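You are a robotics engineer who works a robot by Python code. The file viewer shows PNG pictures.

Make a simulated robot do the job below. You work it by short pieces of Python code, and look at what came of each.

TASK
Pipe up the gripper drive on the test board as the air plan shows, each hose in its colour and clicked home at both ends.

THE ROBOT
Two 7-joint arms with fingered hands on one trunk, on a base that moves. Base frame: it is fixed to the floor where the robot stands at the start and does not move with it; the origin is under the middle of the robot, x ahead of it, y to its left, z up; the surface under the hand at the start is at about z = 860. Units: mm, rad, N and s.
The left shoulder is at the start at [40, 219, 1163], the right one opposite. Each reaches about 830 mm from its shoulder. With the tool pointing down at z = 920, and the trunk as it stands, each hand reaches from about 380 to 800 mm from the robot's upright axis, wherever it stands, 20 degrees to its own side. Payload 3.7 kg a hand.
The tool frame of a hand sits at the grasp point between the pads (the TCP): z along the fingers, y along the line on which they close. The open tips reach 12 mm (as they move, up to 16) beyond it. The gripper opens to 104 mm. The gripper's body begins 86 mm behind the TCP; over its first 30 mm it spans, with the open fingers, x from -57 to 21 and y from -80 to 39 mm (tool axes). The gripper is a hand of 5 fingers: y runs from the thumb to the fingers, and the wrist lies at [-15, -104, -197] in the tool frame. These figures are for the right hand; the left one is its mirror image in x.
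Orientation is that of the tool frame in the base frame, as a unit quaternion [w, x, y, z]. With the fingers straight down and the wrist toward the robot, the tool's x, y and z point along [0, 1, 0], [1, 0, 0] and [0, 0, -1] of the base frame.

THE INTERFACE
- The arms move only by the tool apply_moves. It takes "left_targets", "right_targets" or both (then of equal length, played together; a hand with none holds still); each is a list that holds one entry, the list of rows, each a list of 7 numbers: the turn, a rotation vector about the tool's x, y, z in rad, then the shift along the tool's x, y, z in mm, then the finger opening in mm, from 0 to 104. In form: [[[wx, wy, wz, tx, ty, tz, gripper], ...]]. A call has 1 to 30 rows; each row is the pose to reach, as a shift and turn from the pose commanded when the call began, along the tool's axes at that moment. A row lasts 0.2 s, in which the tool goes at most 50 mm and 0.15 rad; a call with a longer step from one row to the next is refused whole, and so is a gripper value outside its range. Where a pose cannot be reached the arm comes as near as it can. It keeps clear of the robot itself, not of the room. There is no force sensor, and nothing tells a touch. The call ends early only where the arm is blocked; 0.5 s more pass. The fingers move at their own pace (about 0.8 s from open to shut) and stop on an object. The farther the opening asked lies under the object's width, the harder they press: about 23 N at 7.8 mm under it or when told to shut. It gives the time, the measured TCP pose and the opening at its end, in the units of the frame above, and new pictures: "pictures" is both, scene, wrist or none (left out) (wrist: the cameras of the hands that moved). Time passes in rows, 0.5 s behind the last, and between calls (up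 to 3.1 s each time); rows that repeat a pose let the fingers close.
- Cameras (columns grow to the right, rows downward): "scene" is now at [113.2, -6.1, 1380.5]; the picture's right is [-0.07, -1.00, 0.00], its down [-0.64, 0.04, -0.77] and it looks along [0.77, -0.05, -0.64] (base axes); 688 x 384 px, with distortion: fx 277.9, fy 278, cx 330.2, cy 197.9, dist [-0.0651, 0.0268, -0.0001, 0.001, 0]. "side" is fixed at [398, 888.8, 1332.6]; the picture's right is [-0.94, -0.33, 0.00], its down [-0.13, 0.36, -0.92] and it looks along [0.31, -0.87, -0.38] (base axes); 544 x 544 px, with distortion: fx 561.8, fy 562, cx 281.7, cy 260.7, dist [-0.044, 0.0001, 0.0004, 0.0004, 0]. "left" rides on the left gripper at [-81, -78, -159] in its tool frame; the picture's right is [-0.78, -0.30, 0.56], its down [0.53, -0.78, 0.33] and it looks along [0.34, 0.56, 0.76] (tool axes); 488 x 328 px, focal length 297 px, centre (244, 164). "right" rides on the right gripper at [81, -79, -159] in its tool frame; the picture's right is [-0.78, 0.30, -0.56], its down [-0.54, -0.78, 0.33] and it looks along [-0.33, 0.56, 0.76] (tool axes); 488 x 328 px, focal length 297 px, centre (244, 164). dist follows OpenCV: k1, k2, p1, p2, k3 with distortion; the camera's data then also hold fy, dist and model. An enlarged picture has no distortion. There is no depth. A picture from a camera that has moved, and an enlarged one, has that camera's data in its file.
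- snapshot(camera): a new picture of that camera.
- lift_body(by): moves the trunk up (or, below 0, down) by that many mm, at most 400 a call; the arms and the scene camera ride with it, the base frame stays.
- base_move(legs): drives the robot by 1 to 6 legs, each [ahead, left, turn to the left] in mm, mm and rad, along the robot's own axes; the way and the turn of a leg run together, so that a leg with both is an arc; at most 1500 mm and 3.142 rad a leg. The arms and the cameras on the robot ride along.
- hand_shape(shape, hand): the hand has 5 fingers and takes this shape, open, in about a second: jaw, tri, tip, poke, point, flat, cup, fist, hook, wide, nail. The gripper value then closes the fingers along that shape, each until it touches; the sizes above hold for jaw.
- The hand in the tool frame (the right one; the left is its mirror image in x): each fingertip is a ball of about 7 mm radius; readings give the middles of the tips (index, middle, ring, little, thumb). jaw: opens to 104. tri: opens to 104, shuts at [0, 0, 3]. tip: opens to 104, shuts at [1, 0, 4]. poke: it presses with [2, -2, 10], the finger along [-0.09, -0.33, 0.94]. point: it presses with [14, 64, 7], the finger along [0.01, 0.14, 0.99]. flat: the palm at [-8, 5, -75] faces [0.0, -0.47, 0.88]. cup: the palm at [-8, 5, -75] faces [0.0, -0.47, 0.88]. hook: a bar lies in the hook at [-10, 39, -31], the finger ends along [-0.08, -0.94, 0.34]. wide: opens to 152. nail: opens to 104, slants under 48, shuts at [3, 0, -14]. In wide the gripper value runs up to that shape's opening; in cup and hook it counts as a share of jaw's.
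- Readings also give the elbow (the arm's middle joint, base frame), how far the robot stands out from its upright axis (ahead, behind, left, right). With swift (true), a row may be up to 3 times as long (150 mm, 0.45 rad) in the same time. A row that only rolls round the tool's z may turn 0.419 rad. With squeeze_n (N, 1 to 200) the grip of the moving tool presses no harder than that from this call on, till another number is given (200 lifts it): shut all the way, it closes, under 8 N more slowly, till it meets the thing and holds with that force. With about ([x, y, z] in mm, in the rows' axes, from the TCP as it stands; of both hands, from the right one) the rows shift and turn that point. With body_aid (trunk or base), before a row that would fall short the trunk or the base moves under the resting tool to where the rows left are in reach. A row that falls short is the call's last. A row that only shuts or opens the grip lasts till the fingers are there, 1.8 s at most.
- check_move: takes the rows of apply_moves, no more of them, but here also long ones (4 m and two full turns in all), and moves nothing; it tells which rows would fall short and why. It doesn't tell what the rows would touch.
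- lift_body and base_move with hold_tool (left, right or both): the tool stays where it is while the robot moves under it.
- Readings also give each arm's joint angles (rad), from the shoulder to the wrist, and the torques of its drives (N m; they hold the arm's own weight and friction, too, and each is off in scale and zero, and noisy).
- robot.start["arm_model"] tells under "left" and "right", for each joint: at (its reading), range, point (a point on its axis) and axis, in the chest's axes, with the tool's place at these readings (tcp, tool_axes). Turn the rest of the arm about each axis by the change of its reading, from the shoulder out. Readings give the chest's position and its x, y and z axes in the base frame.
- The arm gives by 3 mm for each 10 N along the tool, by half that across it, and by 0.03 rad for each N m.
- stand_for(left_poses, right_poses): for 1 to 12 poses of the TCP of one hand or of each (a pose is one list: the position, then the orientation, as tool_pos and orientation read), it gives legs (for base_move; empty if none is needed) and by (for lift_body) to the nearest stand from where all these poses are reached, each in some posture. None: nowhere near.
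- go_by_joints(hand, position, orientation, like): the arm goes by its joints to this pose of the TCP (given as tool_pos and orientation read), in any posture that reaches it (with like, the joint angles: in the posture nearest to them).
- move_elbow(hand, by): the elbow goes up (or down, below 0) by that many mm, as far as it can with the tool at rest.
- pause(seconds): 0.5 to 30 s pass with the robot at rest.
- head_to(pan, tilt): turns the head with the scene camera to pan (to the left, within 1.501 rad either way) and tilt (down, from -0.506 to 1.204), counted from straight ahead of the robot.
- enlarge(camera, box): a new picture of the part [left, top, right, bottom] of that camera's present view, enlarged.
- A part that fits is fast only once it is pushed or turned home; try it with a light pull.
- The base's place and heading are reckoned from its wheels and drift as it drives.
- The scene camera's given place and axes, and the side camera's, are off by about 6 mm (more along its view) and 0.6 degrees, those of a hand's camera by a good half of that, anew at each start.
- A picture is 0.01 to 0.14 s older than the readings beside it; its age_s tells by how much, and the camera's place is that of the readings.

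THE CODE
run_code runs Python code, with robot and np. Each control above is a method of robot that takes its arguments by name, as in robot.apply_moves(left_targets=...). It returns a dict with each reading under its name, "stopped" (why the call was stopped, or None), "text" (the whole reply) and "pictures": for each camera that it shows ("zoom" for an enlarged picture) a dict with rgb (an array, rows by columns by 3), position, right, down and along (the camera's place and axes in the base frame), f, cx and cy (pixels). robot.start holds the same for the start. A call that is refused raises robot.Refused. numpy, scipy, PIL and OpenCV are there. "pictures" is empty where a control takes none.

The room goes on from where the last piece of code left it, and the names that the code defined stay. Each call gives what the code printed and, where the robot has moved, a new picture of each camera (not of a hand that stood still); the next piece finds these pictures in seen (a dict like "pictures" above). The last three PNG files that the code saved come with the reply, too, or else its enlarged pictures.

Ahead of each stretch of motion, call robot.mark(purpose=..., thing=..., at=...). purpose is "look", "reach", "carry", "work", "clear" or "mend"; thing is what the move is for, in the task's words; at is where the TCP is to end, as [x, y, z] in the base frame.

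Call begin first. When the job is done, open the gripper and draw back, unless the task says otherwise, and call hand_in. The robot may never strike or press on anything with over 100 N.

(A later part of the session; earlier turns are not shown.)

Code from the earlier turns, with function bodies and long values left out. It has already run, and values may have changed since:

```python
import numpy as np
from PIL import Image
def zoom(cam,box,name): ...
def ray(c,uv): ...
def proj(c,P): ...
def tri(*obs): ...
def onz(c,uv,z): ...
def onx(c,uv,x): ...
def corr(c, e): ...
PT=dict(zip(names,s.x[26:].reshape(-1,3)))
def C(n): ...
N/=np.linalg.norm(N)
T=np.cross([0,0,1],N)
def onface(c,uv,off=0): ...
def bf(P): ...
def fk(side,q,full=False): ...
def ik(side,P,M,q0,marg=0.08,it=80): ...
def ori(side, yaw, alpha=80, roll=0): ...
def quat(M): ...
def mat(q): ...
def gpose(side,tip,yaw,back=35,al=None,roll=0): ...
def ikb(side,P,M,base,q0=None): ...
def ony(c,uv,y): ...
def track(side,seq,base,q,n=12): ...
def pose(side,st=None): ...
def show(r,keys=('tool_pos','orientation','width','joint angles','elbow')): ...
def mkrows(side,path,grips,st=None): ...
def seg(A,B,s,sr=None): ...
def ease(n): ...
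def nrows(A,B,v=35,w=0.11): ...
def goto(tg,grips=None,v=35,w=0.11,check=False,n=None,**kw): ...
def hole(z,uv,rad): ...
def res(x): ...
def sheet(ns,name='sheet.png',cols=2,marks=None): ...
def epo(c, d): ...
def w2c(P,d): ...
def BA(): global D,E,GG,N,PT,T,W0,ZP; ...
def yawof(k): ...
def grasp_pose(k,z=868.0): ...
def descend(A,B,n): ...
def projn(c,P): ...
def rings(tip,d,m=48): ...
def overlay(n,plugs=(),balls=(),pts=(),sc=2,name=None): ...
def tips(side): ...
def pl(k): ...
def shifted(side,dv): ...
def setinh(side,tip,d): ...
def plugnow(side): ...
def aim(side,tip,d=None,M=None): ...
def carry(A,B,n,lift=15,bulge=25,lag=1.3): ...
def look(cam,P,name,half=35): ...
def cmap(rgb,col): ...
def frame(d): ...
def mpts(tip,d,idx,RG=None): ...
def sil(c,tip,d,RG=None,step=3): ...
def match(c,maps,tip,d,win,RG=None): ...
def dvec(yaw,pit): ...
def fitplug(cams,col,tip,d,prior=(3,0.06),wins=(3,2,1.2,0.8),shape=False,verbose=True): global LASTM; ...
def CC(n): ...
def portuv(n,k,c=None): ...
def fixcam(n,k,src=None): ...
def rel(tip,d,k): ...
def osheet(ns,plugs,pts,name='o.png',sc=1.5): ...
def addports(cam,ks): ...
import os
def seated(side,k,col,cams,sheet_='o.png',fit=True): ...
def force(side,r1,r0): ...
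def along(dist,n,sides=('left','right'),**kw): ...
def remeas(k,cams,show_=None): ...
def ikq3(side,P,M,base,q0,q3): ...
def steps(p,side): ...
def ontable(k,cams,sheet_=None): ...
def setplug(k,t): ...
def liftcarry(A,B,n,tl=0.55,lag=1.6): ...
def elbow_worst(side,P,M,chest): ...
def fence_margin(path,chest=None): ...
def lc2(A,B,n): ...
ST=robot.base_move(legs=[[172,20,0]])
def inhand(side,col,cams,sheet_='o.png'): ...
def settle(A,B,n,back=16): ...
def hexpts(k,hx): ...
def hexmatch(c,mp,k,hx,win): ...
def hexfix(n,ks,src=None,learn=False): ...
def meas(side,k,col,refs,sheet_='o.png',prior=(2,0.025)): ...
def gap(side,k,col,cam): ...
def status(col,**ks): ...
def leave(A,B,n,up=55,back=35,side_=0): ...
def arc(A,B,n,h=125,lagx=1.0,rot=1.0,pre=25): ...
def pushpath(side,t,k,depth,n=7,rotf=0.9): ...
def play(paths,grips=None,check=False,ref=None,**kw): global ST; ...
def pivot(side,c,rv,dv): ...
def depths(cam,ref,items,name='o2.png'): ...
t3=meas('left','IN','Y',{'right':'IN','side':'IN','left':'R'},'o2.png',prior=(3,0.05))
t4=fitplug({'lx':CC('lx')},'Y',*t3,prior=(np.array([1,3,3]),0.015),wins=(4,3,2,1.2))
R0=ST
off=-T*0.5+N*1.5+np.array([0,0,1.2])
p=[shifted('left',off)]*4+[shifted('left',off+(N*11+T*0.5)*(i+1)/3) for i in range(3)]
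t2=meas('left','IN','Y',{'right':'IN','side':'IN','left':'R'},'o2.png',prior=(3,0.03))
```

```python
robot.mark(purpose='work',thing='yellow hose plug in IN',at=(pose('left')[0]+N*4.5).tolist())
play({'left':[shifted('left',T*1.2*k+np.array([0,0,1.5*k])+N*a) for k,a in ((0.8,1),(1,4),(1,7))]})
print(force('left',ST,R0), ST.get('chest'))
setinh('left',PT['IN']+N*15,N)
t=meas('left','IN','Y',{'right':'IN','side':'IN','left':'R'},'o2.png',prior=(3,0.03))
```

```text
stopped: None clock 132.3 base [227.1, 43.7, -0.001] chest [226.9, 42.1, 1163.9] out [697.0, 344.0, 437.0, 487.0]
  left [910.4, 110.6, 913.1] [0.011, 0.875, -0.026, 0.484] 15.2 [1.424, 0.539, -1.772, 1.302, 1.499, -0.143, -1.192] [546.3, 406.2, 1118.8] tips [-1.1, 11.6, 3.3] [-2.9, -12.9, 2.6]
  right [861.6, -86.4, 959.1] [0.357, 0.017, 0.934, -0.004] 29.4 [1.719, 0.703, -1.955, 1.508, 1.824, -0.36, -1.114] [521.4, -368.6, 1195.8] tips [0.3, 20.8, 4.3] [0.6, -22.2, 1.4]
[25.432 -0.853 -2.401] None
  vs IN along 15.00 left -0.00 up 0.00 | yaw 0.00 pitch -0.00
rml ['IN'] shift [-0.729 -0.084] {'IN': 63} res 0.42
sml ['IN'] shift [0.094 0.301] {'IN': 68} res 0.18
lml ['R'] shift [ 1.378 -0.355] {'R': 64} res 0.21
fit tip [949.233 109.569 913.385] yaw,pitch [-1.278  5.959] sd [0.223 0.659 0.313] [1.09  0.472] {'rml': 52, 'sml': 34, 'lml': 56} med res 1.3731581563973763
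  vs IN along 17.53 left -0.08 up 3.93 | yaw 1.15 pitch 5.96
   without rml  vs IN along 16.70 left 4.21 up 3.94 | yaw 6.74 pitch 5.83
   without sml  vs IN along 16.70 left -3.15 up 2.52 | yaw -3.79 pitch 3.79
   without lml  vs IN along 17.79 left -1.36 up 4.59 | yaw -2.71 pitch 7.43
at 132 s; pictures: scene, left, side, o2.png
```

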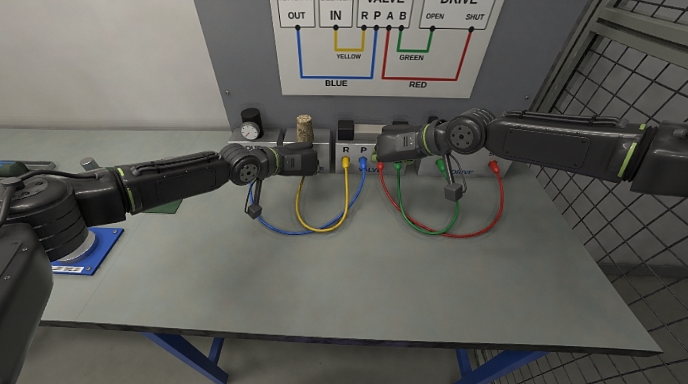

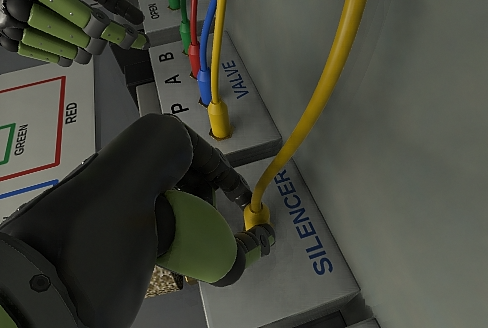

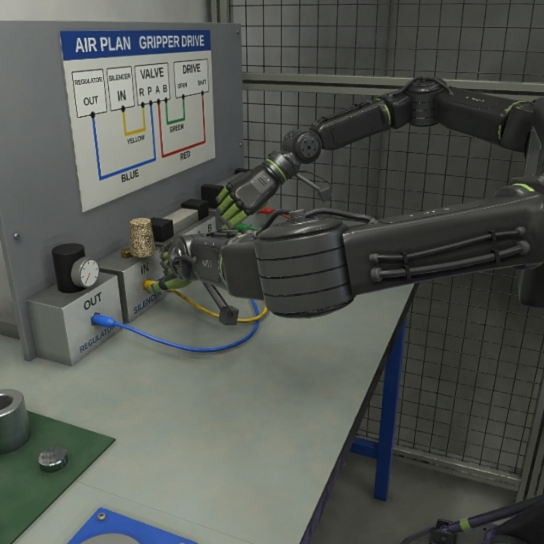

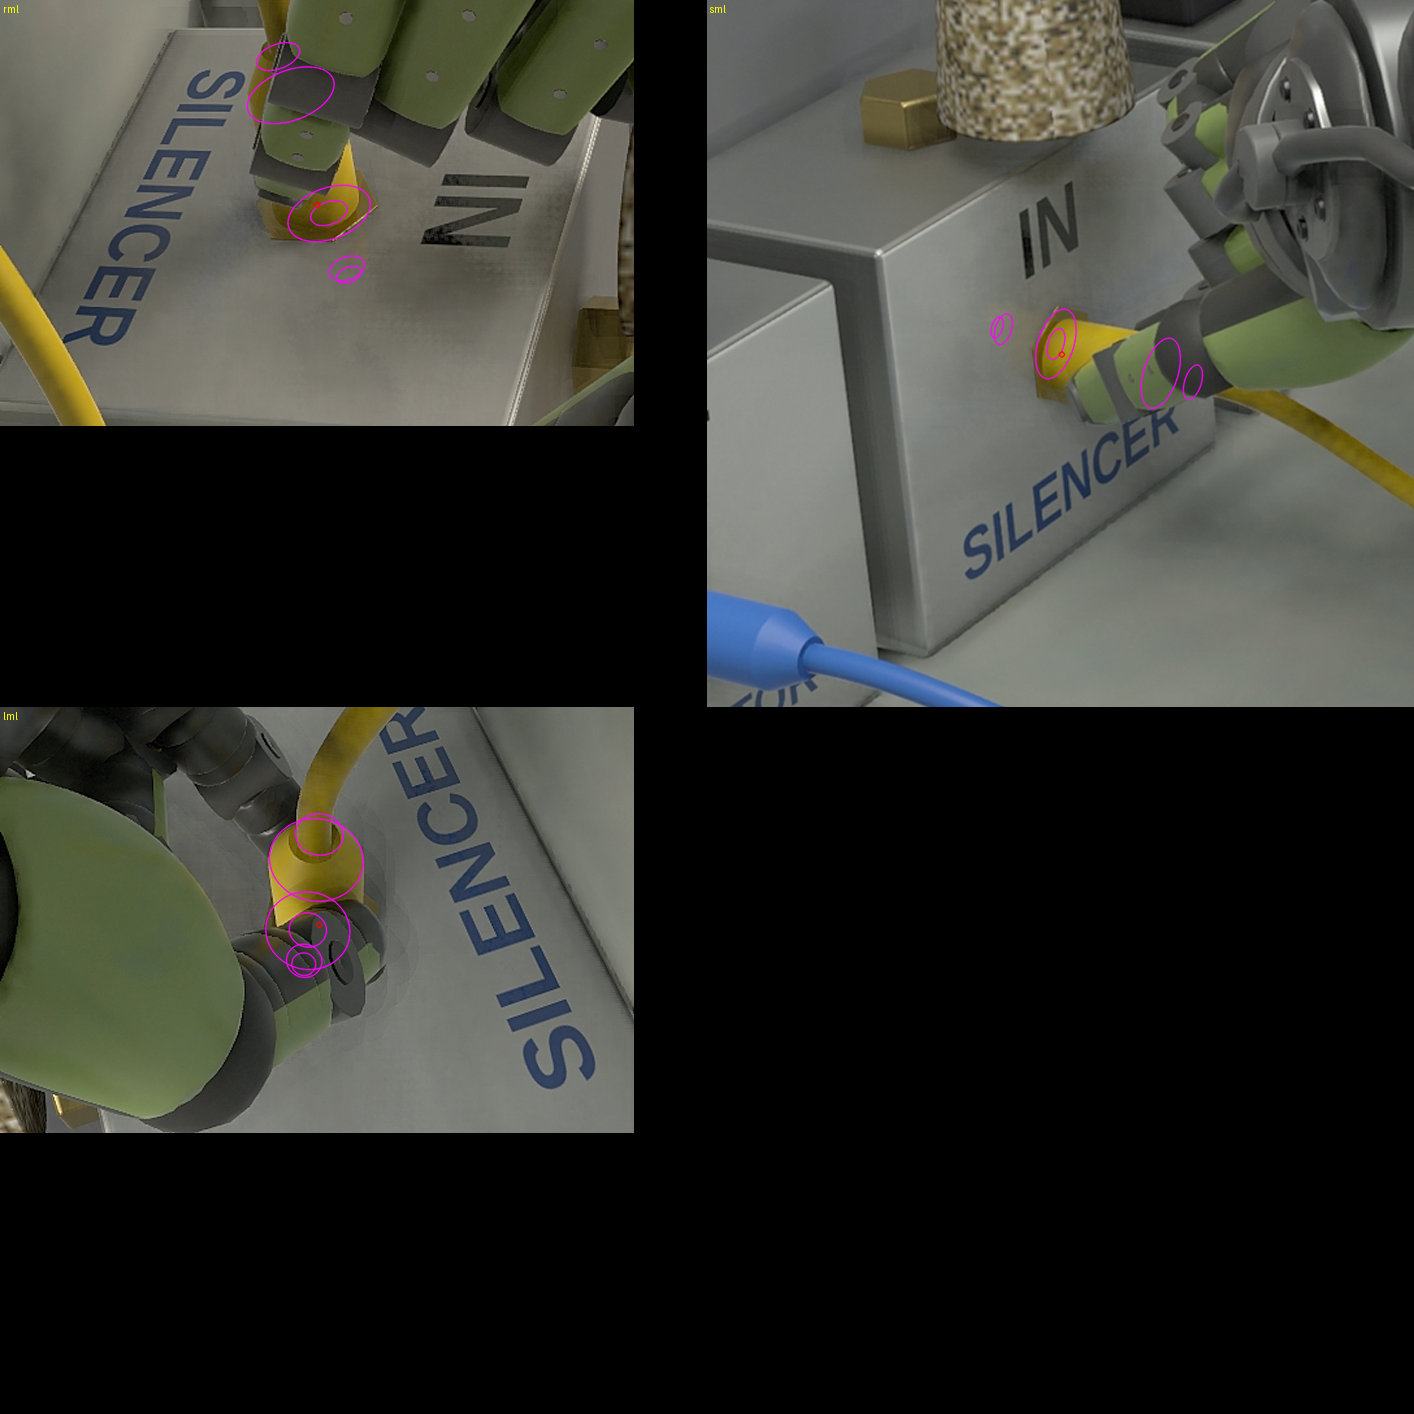

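```python
look('right',PT['IN']-N*6,'a',20);look('side',PT['IN']-N*8,'b',26);look('left',PT['IN']-N*20,'c',26)
```

```text
at 132 s; pictures: a.png, b.png, c.png
```

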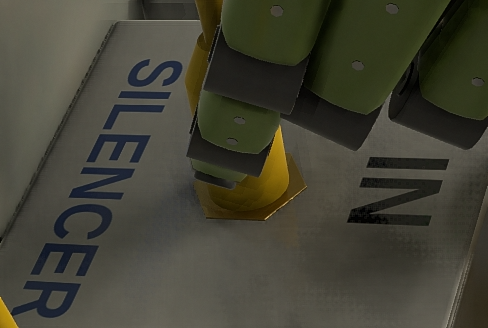

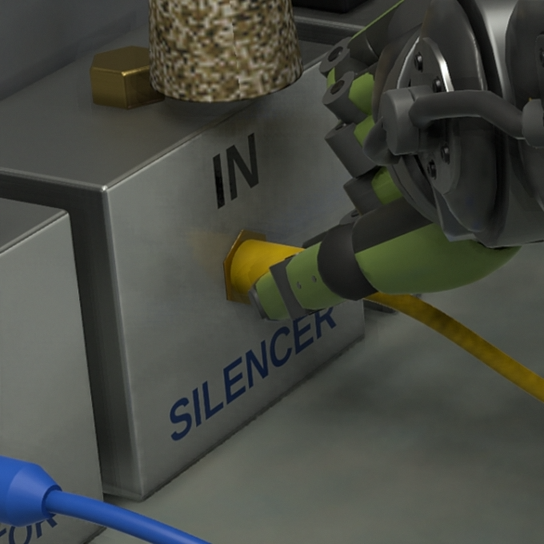

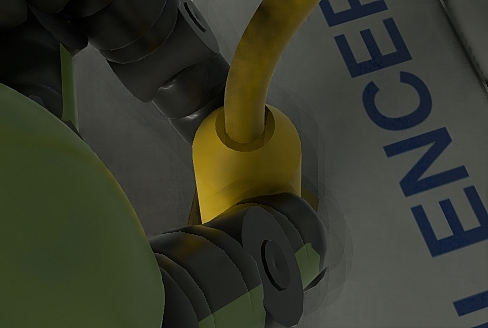

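```python
ns=[]
for cam,ref in (('right','IN'),('side','IN'),('left','R')):
    n=cam[0]+'q'
    look(cam,PT['IN']-N*12,n,22);os.remove(n+'.png');look(cam,PT[ref],n+'p',20);os.remove(n+'p.png');hexfix(n,[ref],n+'p');ns.append(n)
osheet(ns,[(PT['IN']+N*16,N)],[PT['IN']],'o2.png',sc=1.6)
print(depths('left','R',[('IN','Y'),('R','Y')]))
```

```text
rq ['IN'] shift [-0.725 -0.085] {'IN': 62} res 0.42
sq ['IN'] shift [0.098 0.298] {'IN': 68} res 0.14
lq ['R'] shift [ 1.382 -0.354] {'R': 64} res 0.22
ldIN ['R'] shift [ 1.376 -0.355] {'R': 64} res 0.19
    IN depth by the back end 16.17 dz -0.10 n 39
ldR ['R'] shift [ 1.379 -0.354] {'R': 64} res 0.19
    R depth by the back end 15.59 dz -0.15 n 34
(['ldIN', 'ldR'], [(array([947.871, 109.703, 909.358]), array([ 0.999, -0.042,  0.   ])), (array([942.945,   7.216, 909.317]), array([ 0.999, -0.042,  0.   ]))])
at 132 s; pictures: o2.png
```

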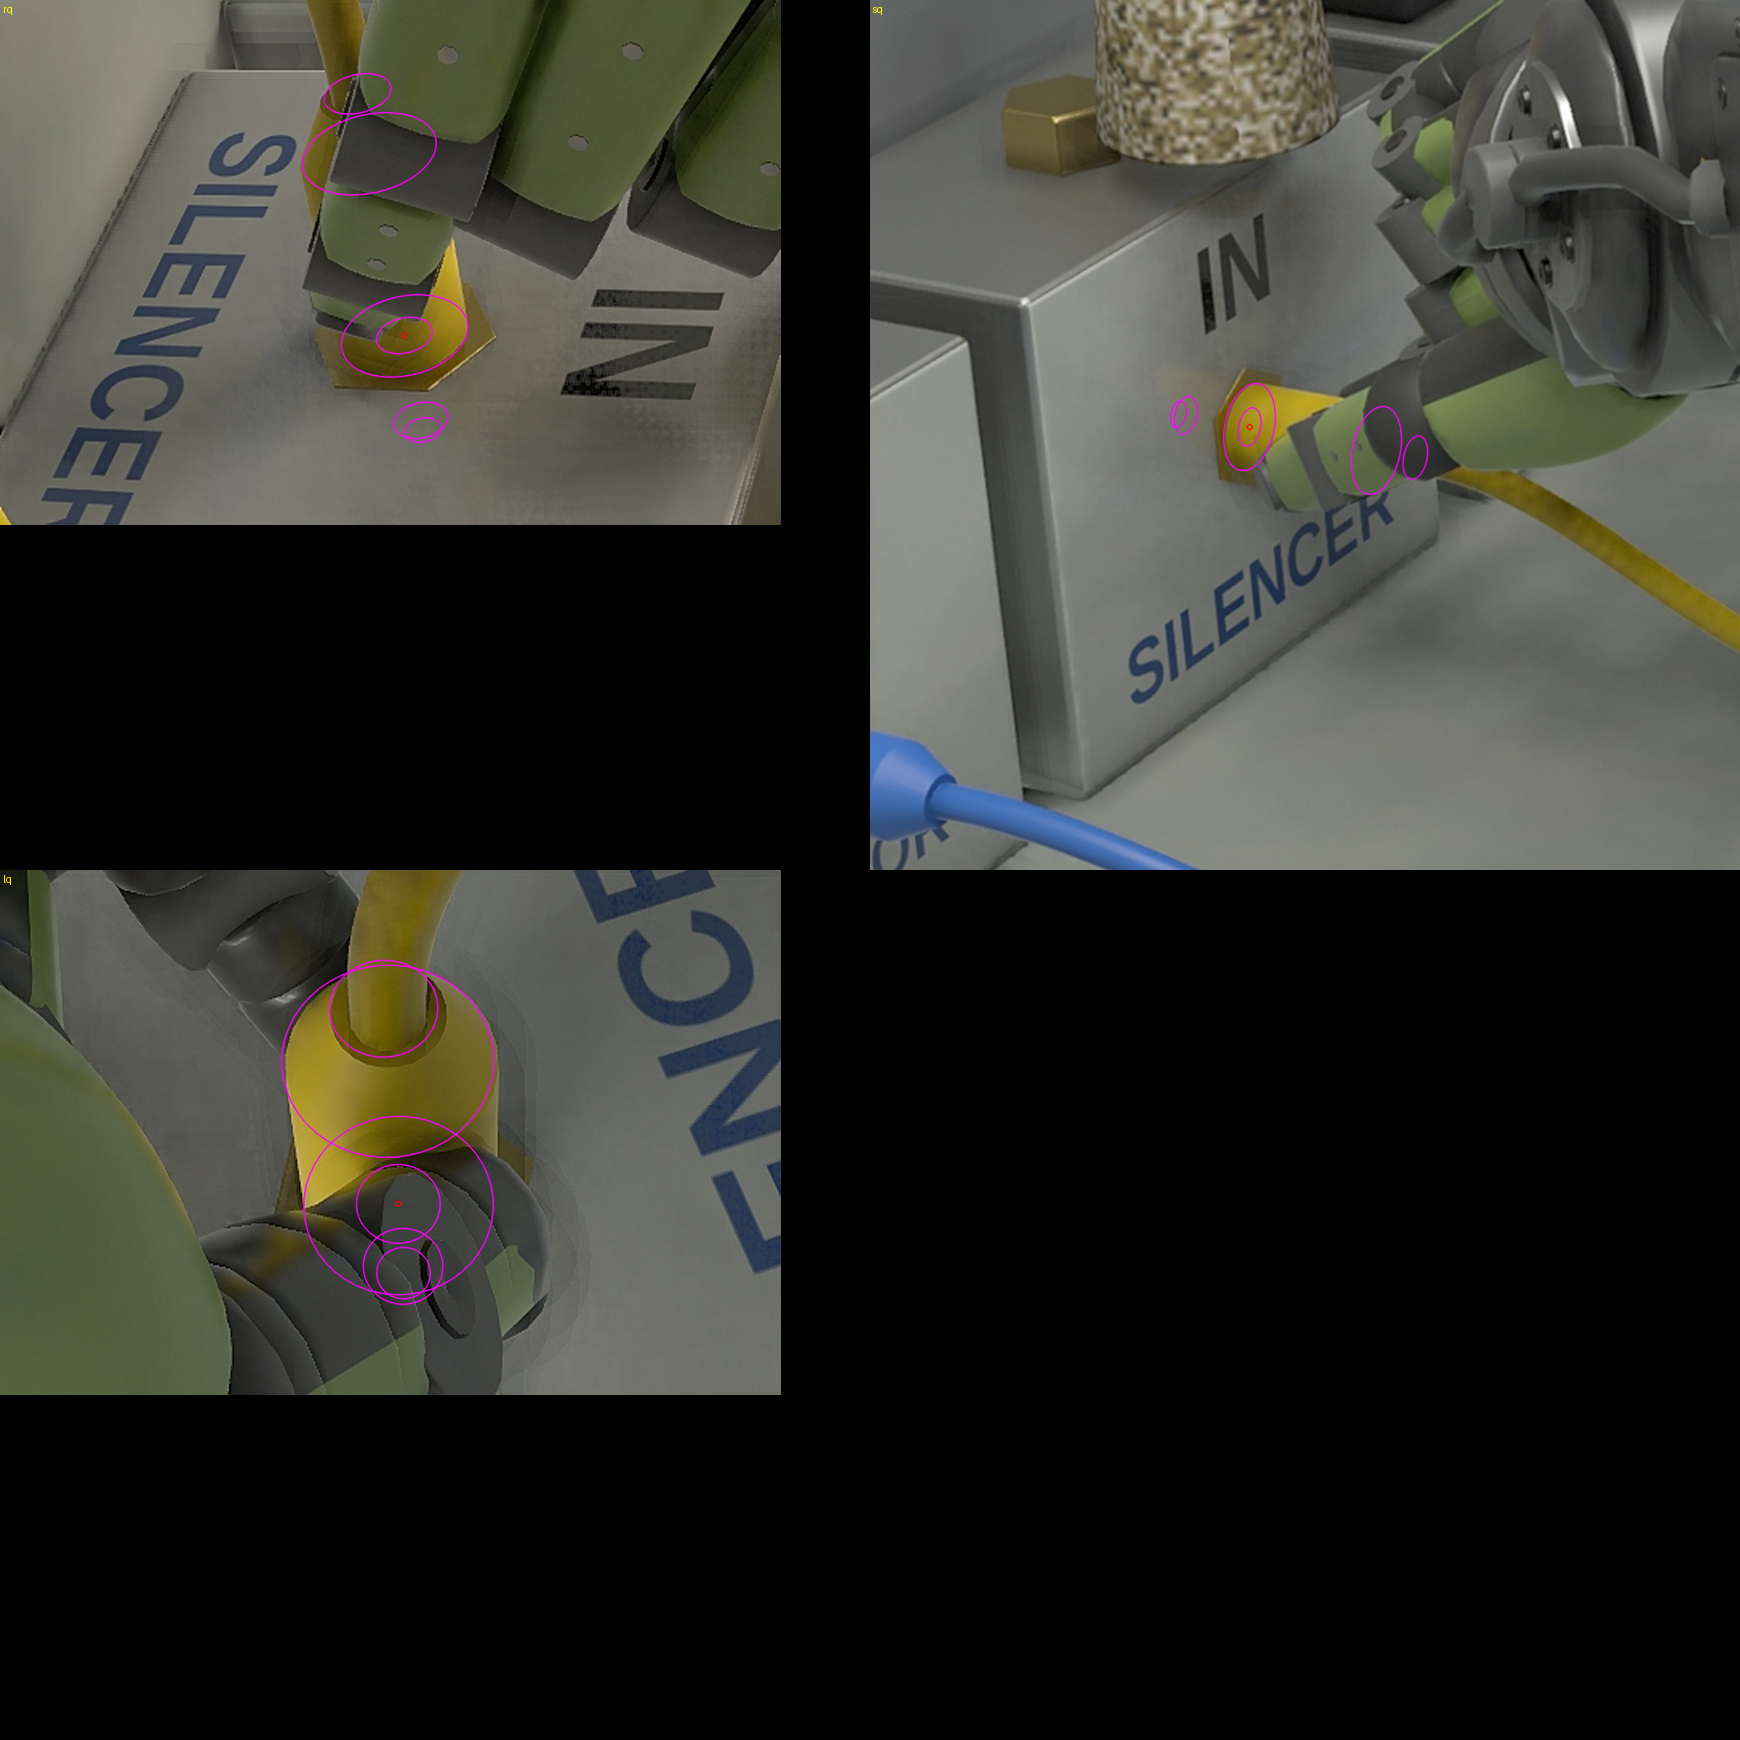

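```python
robot.mark(purpose='work',thing='yellow hose plug in IN: press home and light pull',at=(pose('left')[0]-N*3).tolist())
play({'left':[shifted('left',N*a) for a in (1.5,1.5,-5,-11,-16)]})
print(force('left',ST,R0))
ns=[]
for cam,ref in (('right','IN'),('side','IN'),('left','R')):
    n=cam[0]+'q'
    look(cam,PT['IN']-N*12,n,22);os.remove(n+'.png');look(cam,PT[ref],n+'p',20);os.remove(n+'p.png');hexfix(n,[ref],n+'p');ns.append(n)
osheet(ns,[(PT['IN']+N*16,N)],[PT['IN']],'o2.png',sc=1.2)
print(depths('left','R',[('IN','Y'),('R','Y')]))
```

```text
stopped: None clock 133.5 base [227.7, 43.7, -0.003] chest [234.4, 41.2, 1164.6] out [695.0, 340.0, 445.0, 489.0]
  left [907.4, 112.6, 913.3] [0.009, 0.872, -0.023, 0.488] 13.9 [1.374, 0.576, -1.689, 1.37, 1.203, -0.183, -0.96] [539.0, 414.9, 1110.9] tips [-1.1, 11.6, 3.3] [0.3, -13.5, 2.1]
  right [864.8, -87.4, 959.3] [0.355, 0.018, 0.935, -0.004] 29.4 [1.728, 0.709, -1.965, 1.522, 1.812, -0.353, -1.098] [518.2, -368.2, 1197.8] tips [0.3, 20.8, 4.3] [0.6, -22.2, 1.4]
[-9.569  4.125  2.786]
rq ['IN'] shift [0.474 0.446] {'IN': 68} res 0.35
sq ['IN'] shift [0.115 0.295] {'IN': 70} res 0.19
lq ['R'] shift [1.332 0.125] {'R': 64} res 0.25
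ldIN ['R'] shift [1.333 0.125] {'R': 64} res 0.24
    IN depth by the back end 18.02 dz 0.20 n 37
ldR ['R'] shift [1.328 0.125] {'R': 64} res 0.27
    R depth by the back end 15.42 dz -0.15 n 33
(['ldIN', 'ldR'], [(array([949.726, 109.625, 909.663]), array([ 0.999, -0.042,  0.   ])), (array([942.771,   7.224, 909.319]), array([ 0.999, -0.042,  0.   ]))])
at 134 s; pictures: scene, right, left, side, o2.png
```

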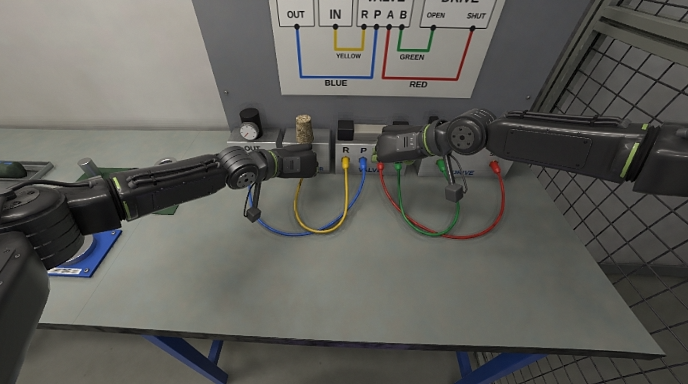

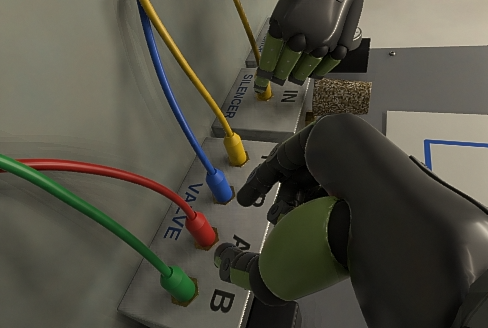

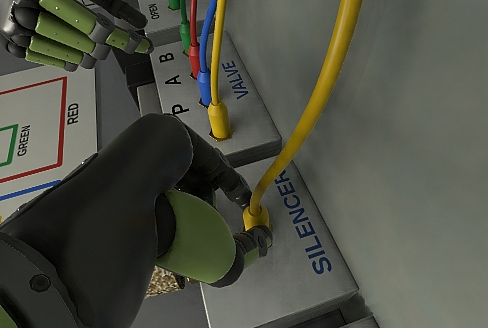

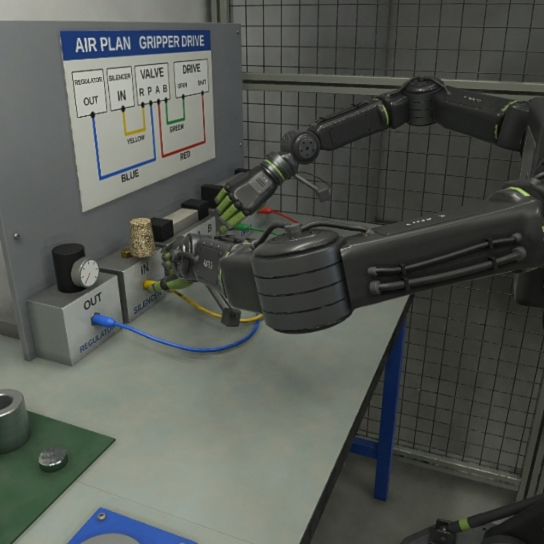

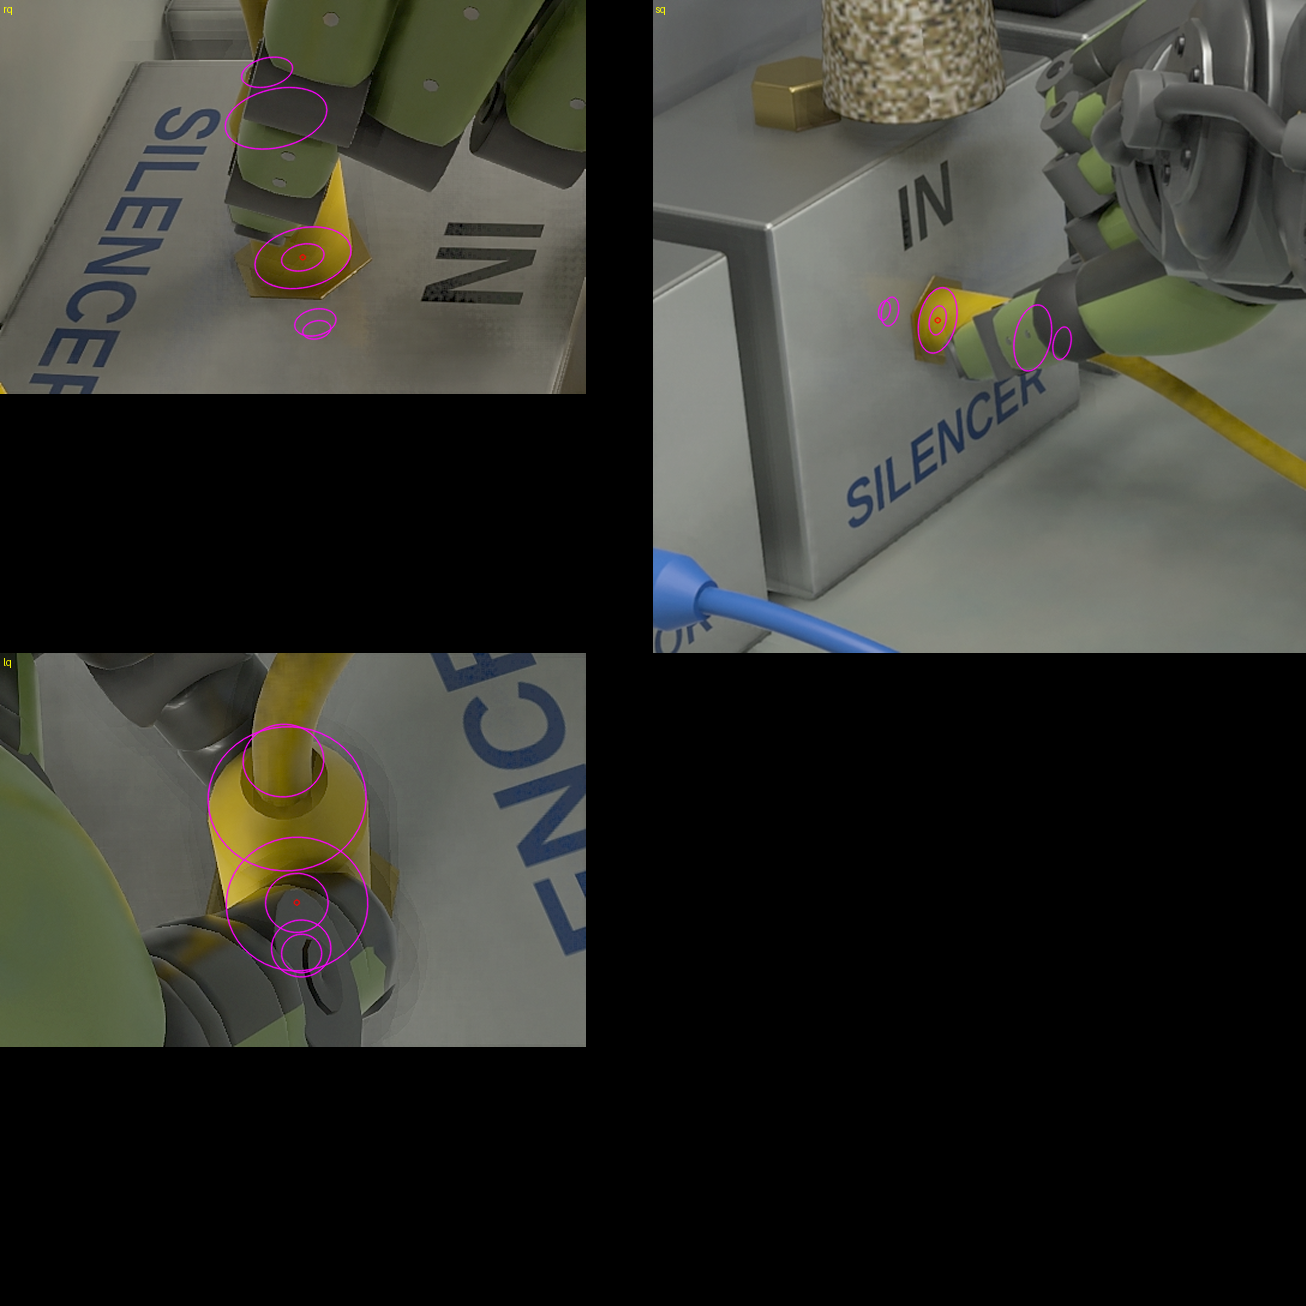

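```python
from scipy.spatial.transform import Rotation as Rot, Slerp
PL,ML=pose('left');PR,MR=pose('right')
dl=[(2,0,0),(4,0,0),(4,0,0),(-6,0,5),(-24,0,19),(-52,3,42),(-86,10,67),(-118,20,88),(-142,30,102),(-154,36,108)]
dr=[(0,0,0),(-2,0,2),(-8,0,8),(-20,0,18),(-37,-2,31),(-58,-4,44),(-80,-7,55),(-100,-10,63),(-114,-12,68),(-120,-13,70)]
pl=[(PL+N*a+T*b+np.array([0,0,c]),ML) for a,b,c in dl]
pr=[(PR+N*a+T*b+np.array([0,0,c]),MR) for a,b,c in dr]
gl=[24,29,29,29,29,32,38,44,48,50]
gr=[27,27,27,27,27,32,38,44,48,50]
play({'left':pl,'right':pr},grips={'left':gl,'right':gr},check=True)
print(fence_margin(pr))
print(pl[-1][0],pr[-1][0])
```

```text
every row is in reach
left fingertips at the last pose, as now bent (base frame): [[752.0, 143.0, 1021.0], [705.0, 159.0, 1062.0], [709.0, 162.0, 1078.0], [711.0, 163.0, 1091.0], [753.0, 168.0, 1022.0]]
right fingertips at the last pose, as now bent (base frame): [[746.0, -73.0, 1026.0], [718.0, -97.0, 1070.0], [724.0, -100.0, 1087.0], [728.0, -101.0, 1099.0], [743.0, -116.0, 1028.0]]
[140, 139, 135, 128, 118, 106, 95, 86, 80, 77]
[ 755.063  155.091 1021.3  ] [ 744.357  -95.305 1029.3  ]
at 134 s; pictures: scene, side
```

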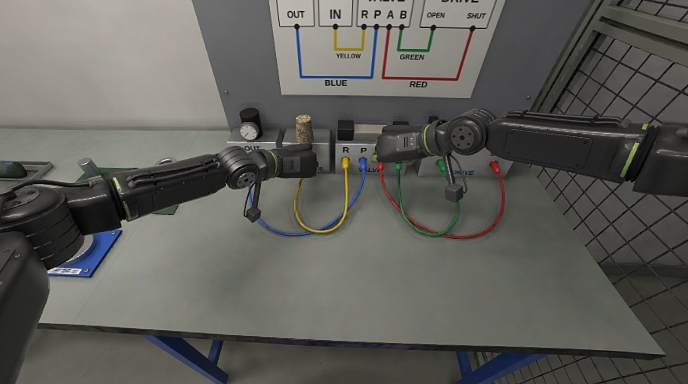

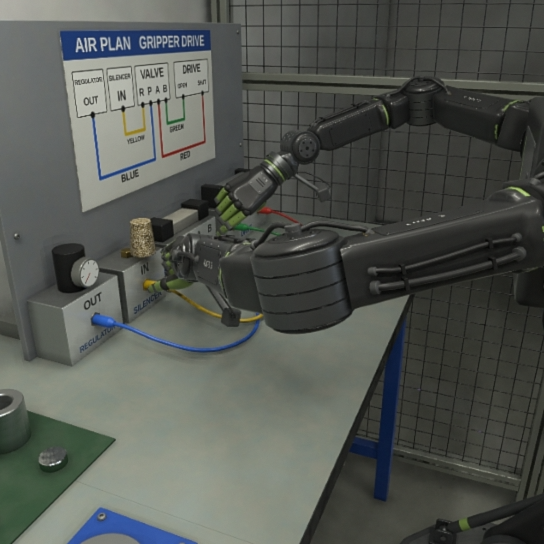

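```python
dl=[(2,0,0),(2,0,0),(-6,0,6),(-24,0,20),(-52,3,42),(-86,10,67),(-118,20,88),(-142,30,102),(-154,36,108)]
dr=[(0,0,0),(-3,0,3),(-14,0,13),(-33,-2,28),(-56,-4,43),(-79,-7,55),(-100,-10,63),(-114,-12,68),(-120,-13,70)]
pl=[(PL+N*a+T*b+np.array([0,0,c]),ML) for a,b,c in dl]
pr=[(PR+N*a+T*b+np.array([0,0,c]),MR) for a,b,c in dr]
gl=[29,29,29,29,34,44,54,60,60]
gr=[27,27,27,27,34,44,54,60,60]
robot.mark(purpose='clear',thing='yellow hose and test board',at=pl[-1][0].tolist())
play({'left':pl,'right':pr},grips={'left':gl,'right':gr})
zoom('scene',[220,100,520,268],'a');zoom('side',[60,170,320,430],'b')
```

```text
stopped: None clock 135.8 base [227.2, 43.7, -0.001] chest [231.5, 42.3, 1164.7] out [539.0, 342.0, 546.0, 542.0]
  left [749.4, 155.8, 1023.9] [0.009, 0.873, -0.022, 0.487] 57.5 [1.332, 1.019, -1.37, 2.154, 0.885, -0.604, -0.578] [446.3, 521.7, 1125.4] tips [0.6, 36.4, 4.0] [0.2, -37.8, 3.5]
  right [743.3, -94.6, 1028.6] [0.356, 0.018, 0.934, -0.004] 59.1 [2.063, 0.953, -2.101, 2.054, 1.401, -0.438, -0.527] [443.8, -425.3, 1250.4] tips [-0.1, 36.0, 3.9] [0.4, -38.3, 3.1]
at 136 s; pictures: scene, right, left, side, a.png, b.png
```

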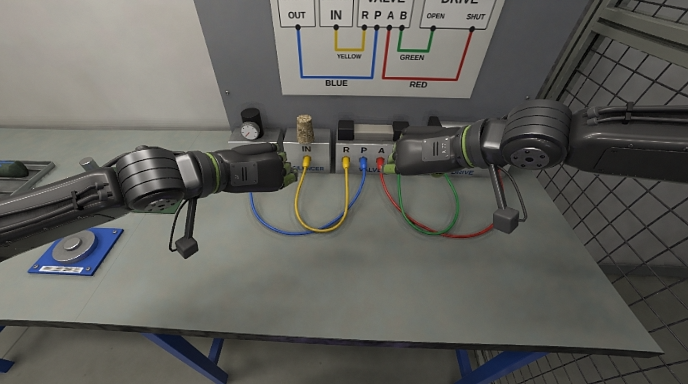

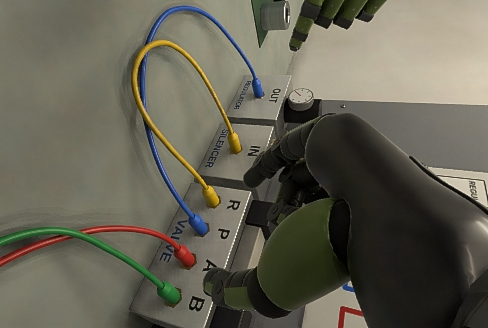

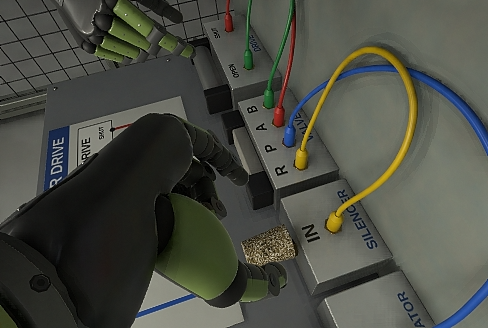

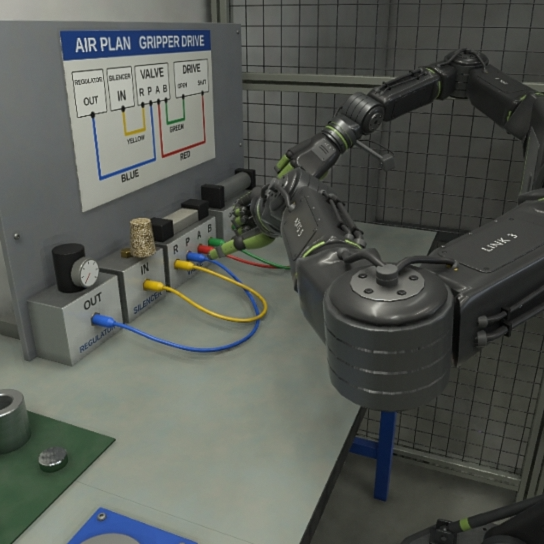

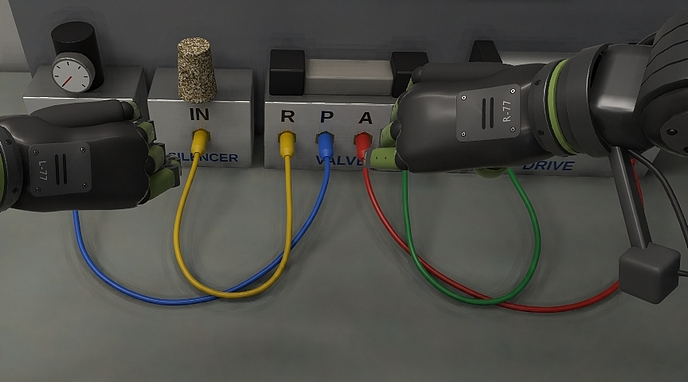

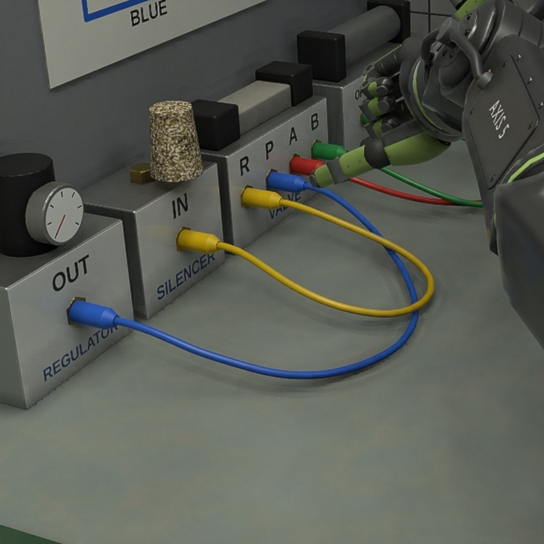

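```python
allns=[];allp=[]
for cam,items in (('side',[('OUT','B'),('IN','Y'),('R','Y'),('P','B')]),('left',[('A','R'),('B','G'),('OPEN','G'),('SHUT','R')])):
    try:
        ns,out=depths(cam,None,items);allns+=ns;allp+=out
    except Exception as e: print(cam,'err',e)
try:
    depths('right',None,[('OUT','B'),('IN','Y'),('R','Y'),('P','B'),('A','R'),('B','G')])
except Exception as e: print('err',e)
ims=[]
for cam,k in (('side','OUT'),('side','IN'),('side','R'),('side','A'),('left','R'),('left','A'),('left','OPEN'),('left','SHUT')):
    c=look(cam,PT[k]-N*10,'t',24)
    ims.append(Image.open('t.png').copy().resize((420,420) if cam=='side' else (420,282)));os.remove('t.png')
S=Image.new('RGB',(1680,702))
for i,im in enumerate(ims): S.paste(im,((i%4)*420,(i//4)*420))
S.save('fin.png')
zoom('side',[55,25,225,195],'plan')
```

```text
sdOUT ['OUT'] shift [0.12  0.084] {'OUT': 40} res 0.63
    OUT depth by the back end 16.28 dz -0.35 n 22
sdIN ['IN'] shift [0.196 0.163] {'IN': 61} res 0.22
    IN depth by the back end 16.23 dz 0.32 n 22
sdR ['R'] shift [0.109 0.193] {'R': 61} res 0.31
    R depth by the back end 15.00 dz 0.33 n 19
sdP ['P'] shift [ 0.228 -0.072] {'P': 22} res 0.09
    P depth by the back end 15.24 dz 0.06 n 20
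ldA ['A'] shift [ 2.102 -1.167] {'A': 50} res 0.18
    A depth by the back end 16.52 dz -0.70 n 23
ldB ['B'] shift [ 1.935 -1.163] {'B': 42} res 0.24
    B depth by the back end 17.03 dz -0.03 n 22
ldOPEN ['OPEN'] shift [ 1.529 -0.891] {'OPEN': 37} res 0.09
    OPEN depth by the back end 15.63 dz 0.18 n 20
ldSHUT ['SHUT'] shift [ 1.339 -0.535] {'SHUT': 53} res 0.39
    SHUT depth by the back end 16.14 dz -0.47 n 18
rdOUT ['OUT'] shift [-0.583 -0.065] {'OUT': 58} res 0.37
    OUT depth by the back end 16.35 dz -0.30 n 21
rdIN ['IN'] shift [-0.836 -0.023] {'IN': 61} res 0.21
    IN depth by the back end 14.82 dz 1.13 n 24
rdR ['R'] shift [-0.881  0.08 ] {'R': 62} res 0.32
    R depth by the back end 16.65 dz -0.59 n 27
rdP ['P'] shift [-1.004  0.181] {'P': 57} res 0.32
    P depth by the back end 17.45 dz -1.09 n 29
rdA ['A'] shift [-0.902  0.109] {'A': 59} res 0.24
    A depth by the back end 14.01 dz 0.33 n 34
rdB ['B'] shift [-0.861  0.172] {'B': 59} res 0.21
    B depth by the back end 12.76 dz 2.64 n 19
at 136 s; pictures: fin.png, plan.png
```

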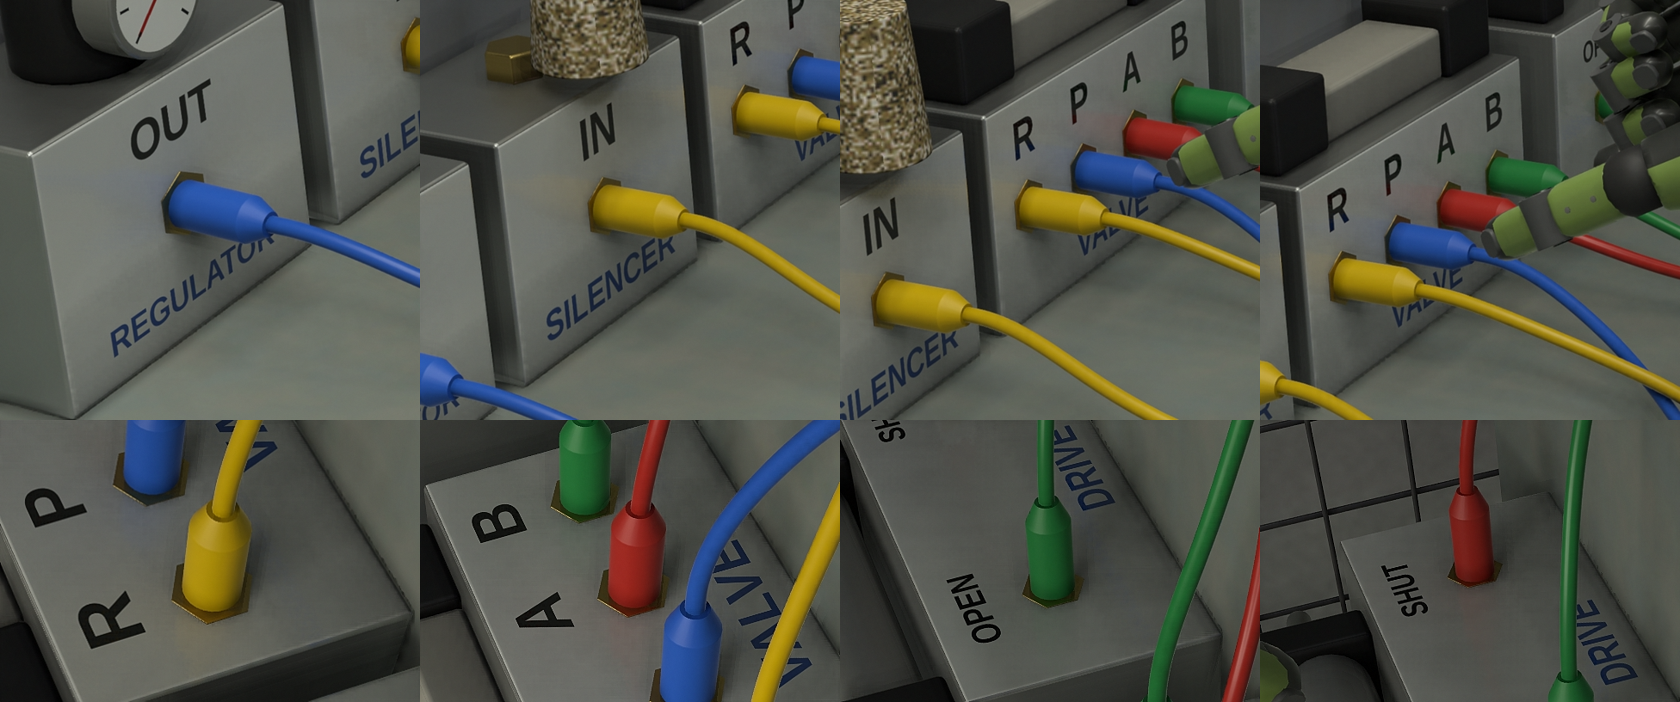

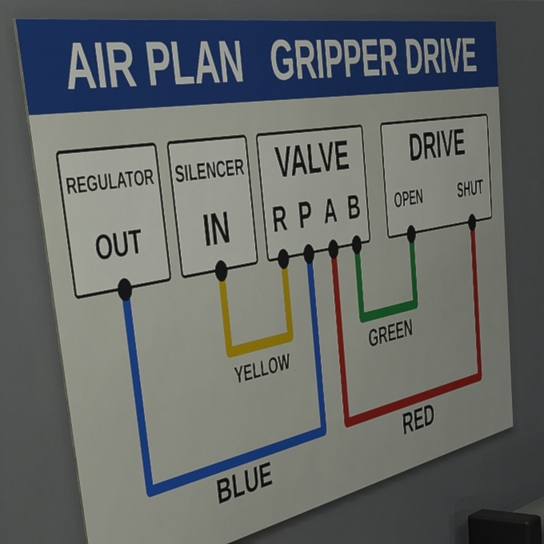

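Request:
hand_in()

```text
Handed in.
```

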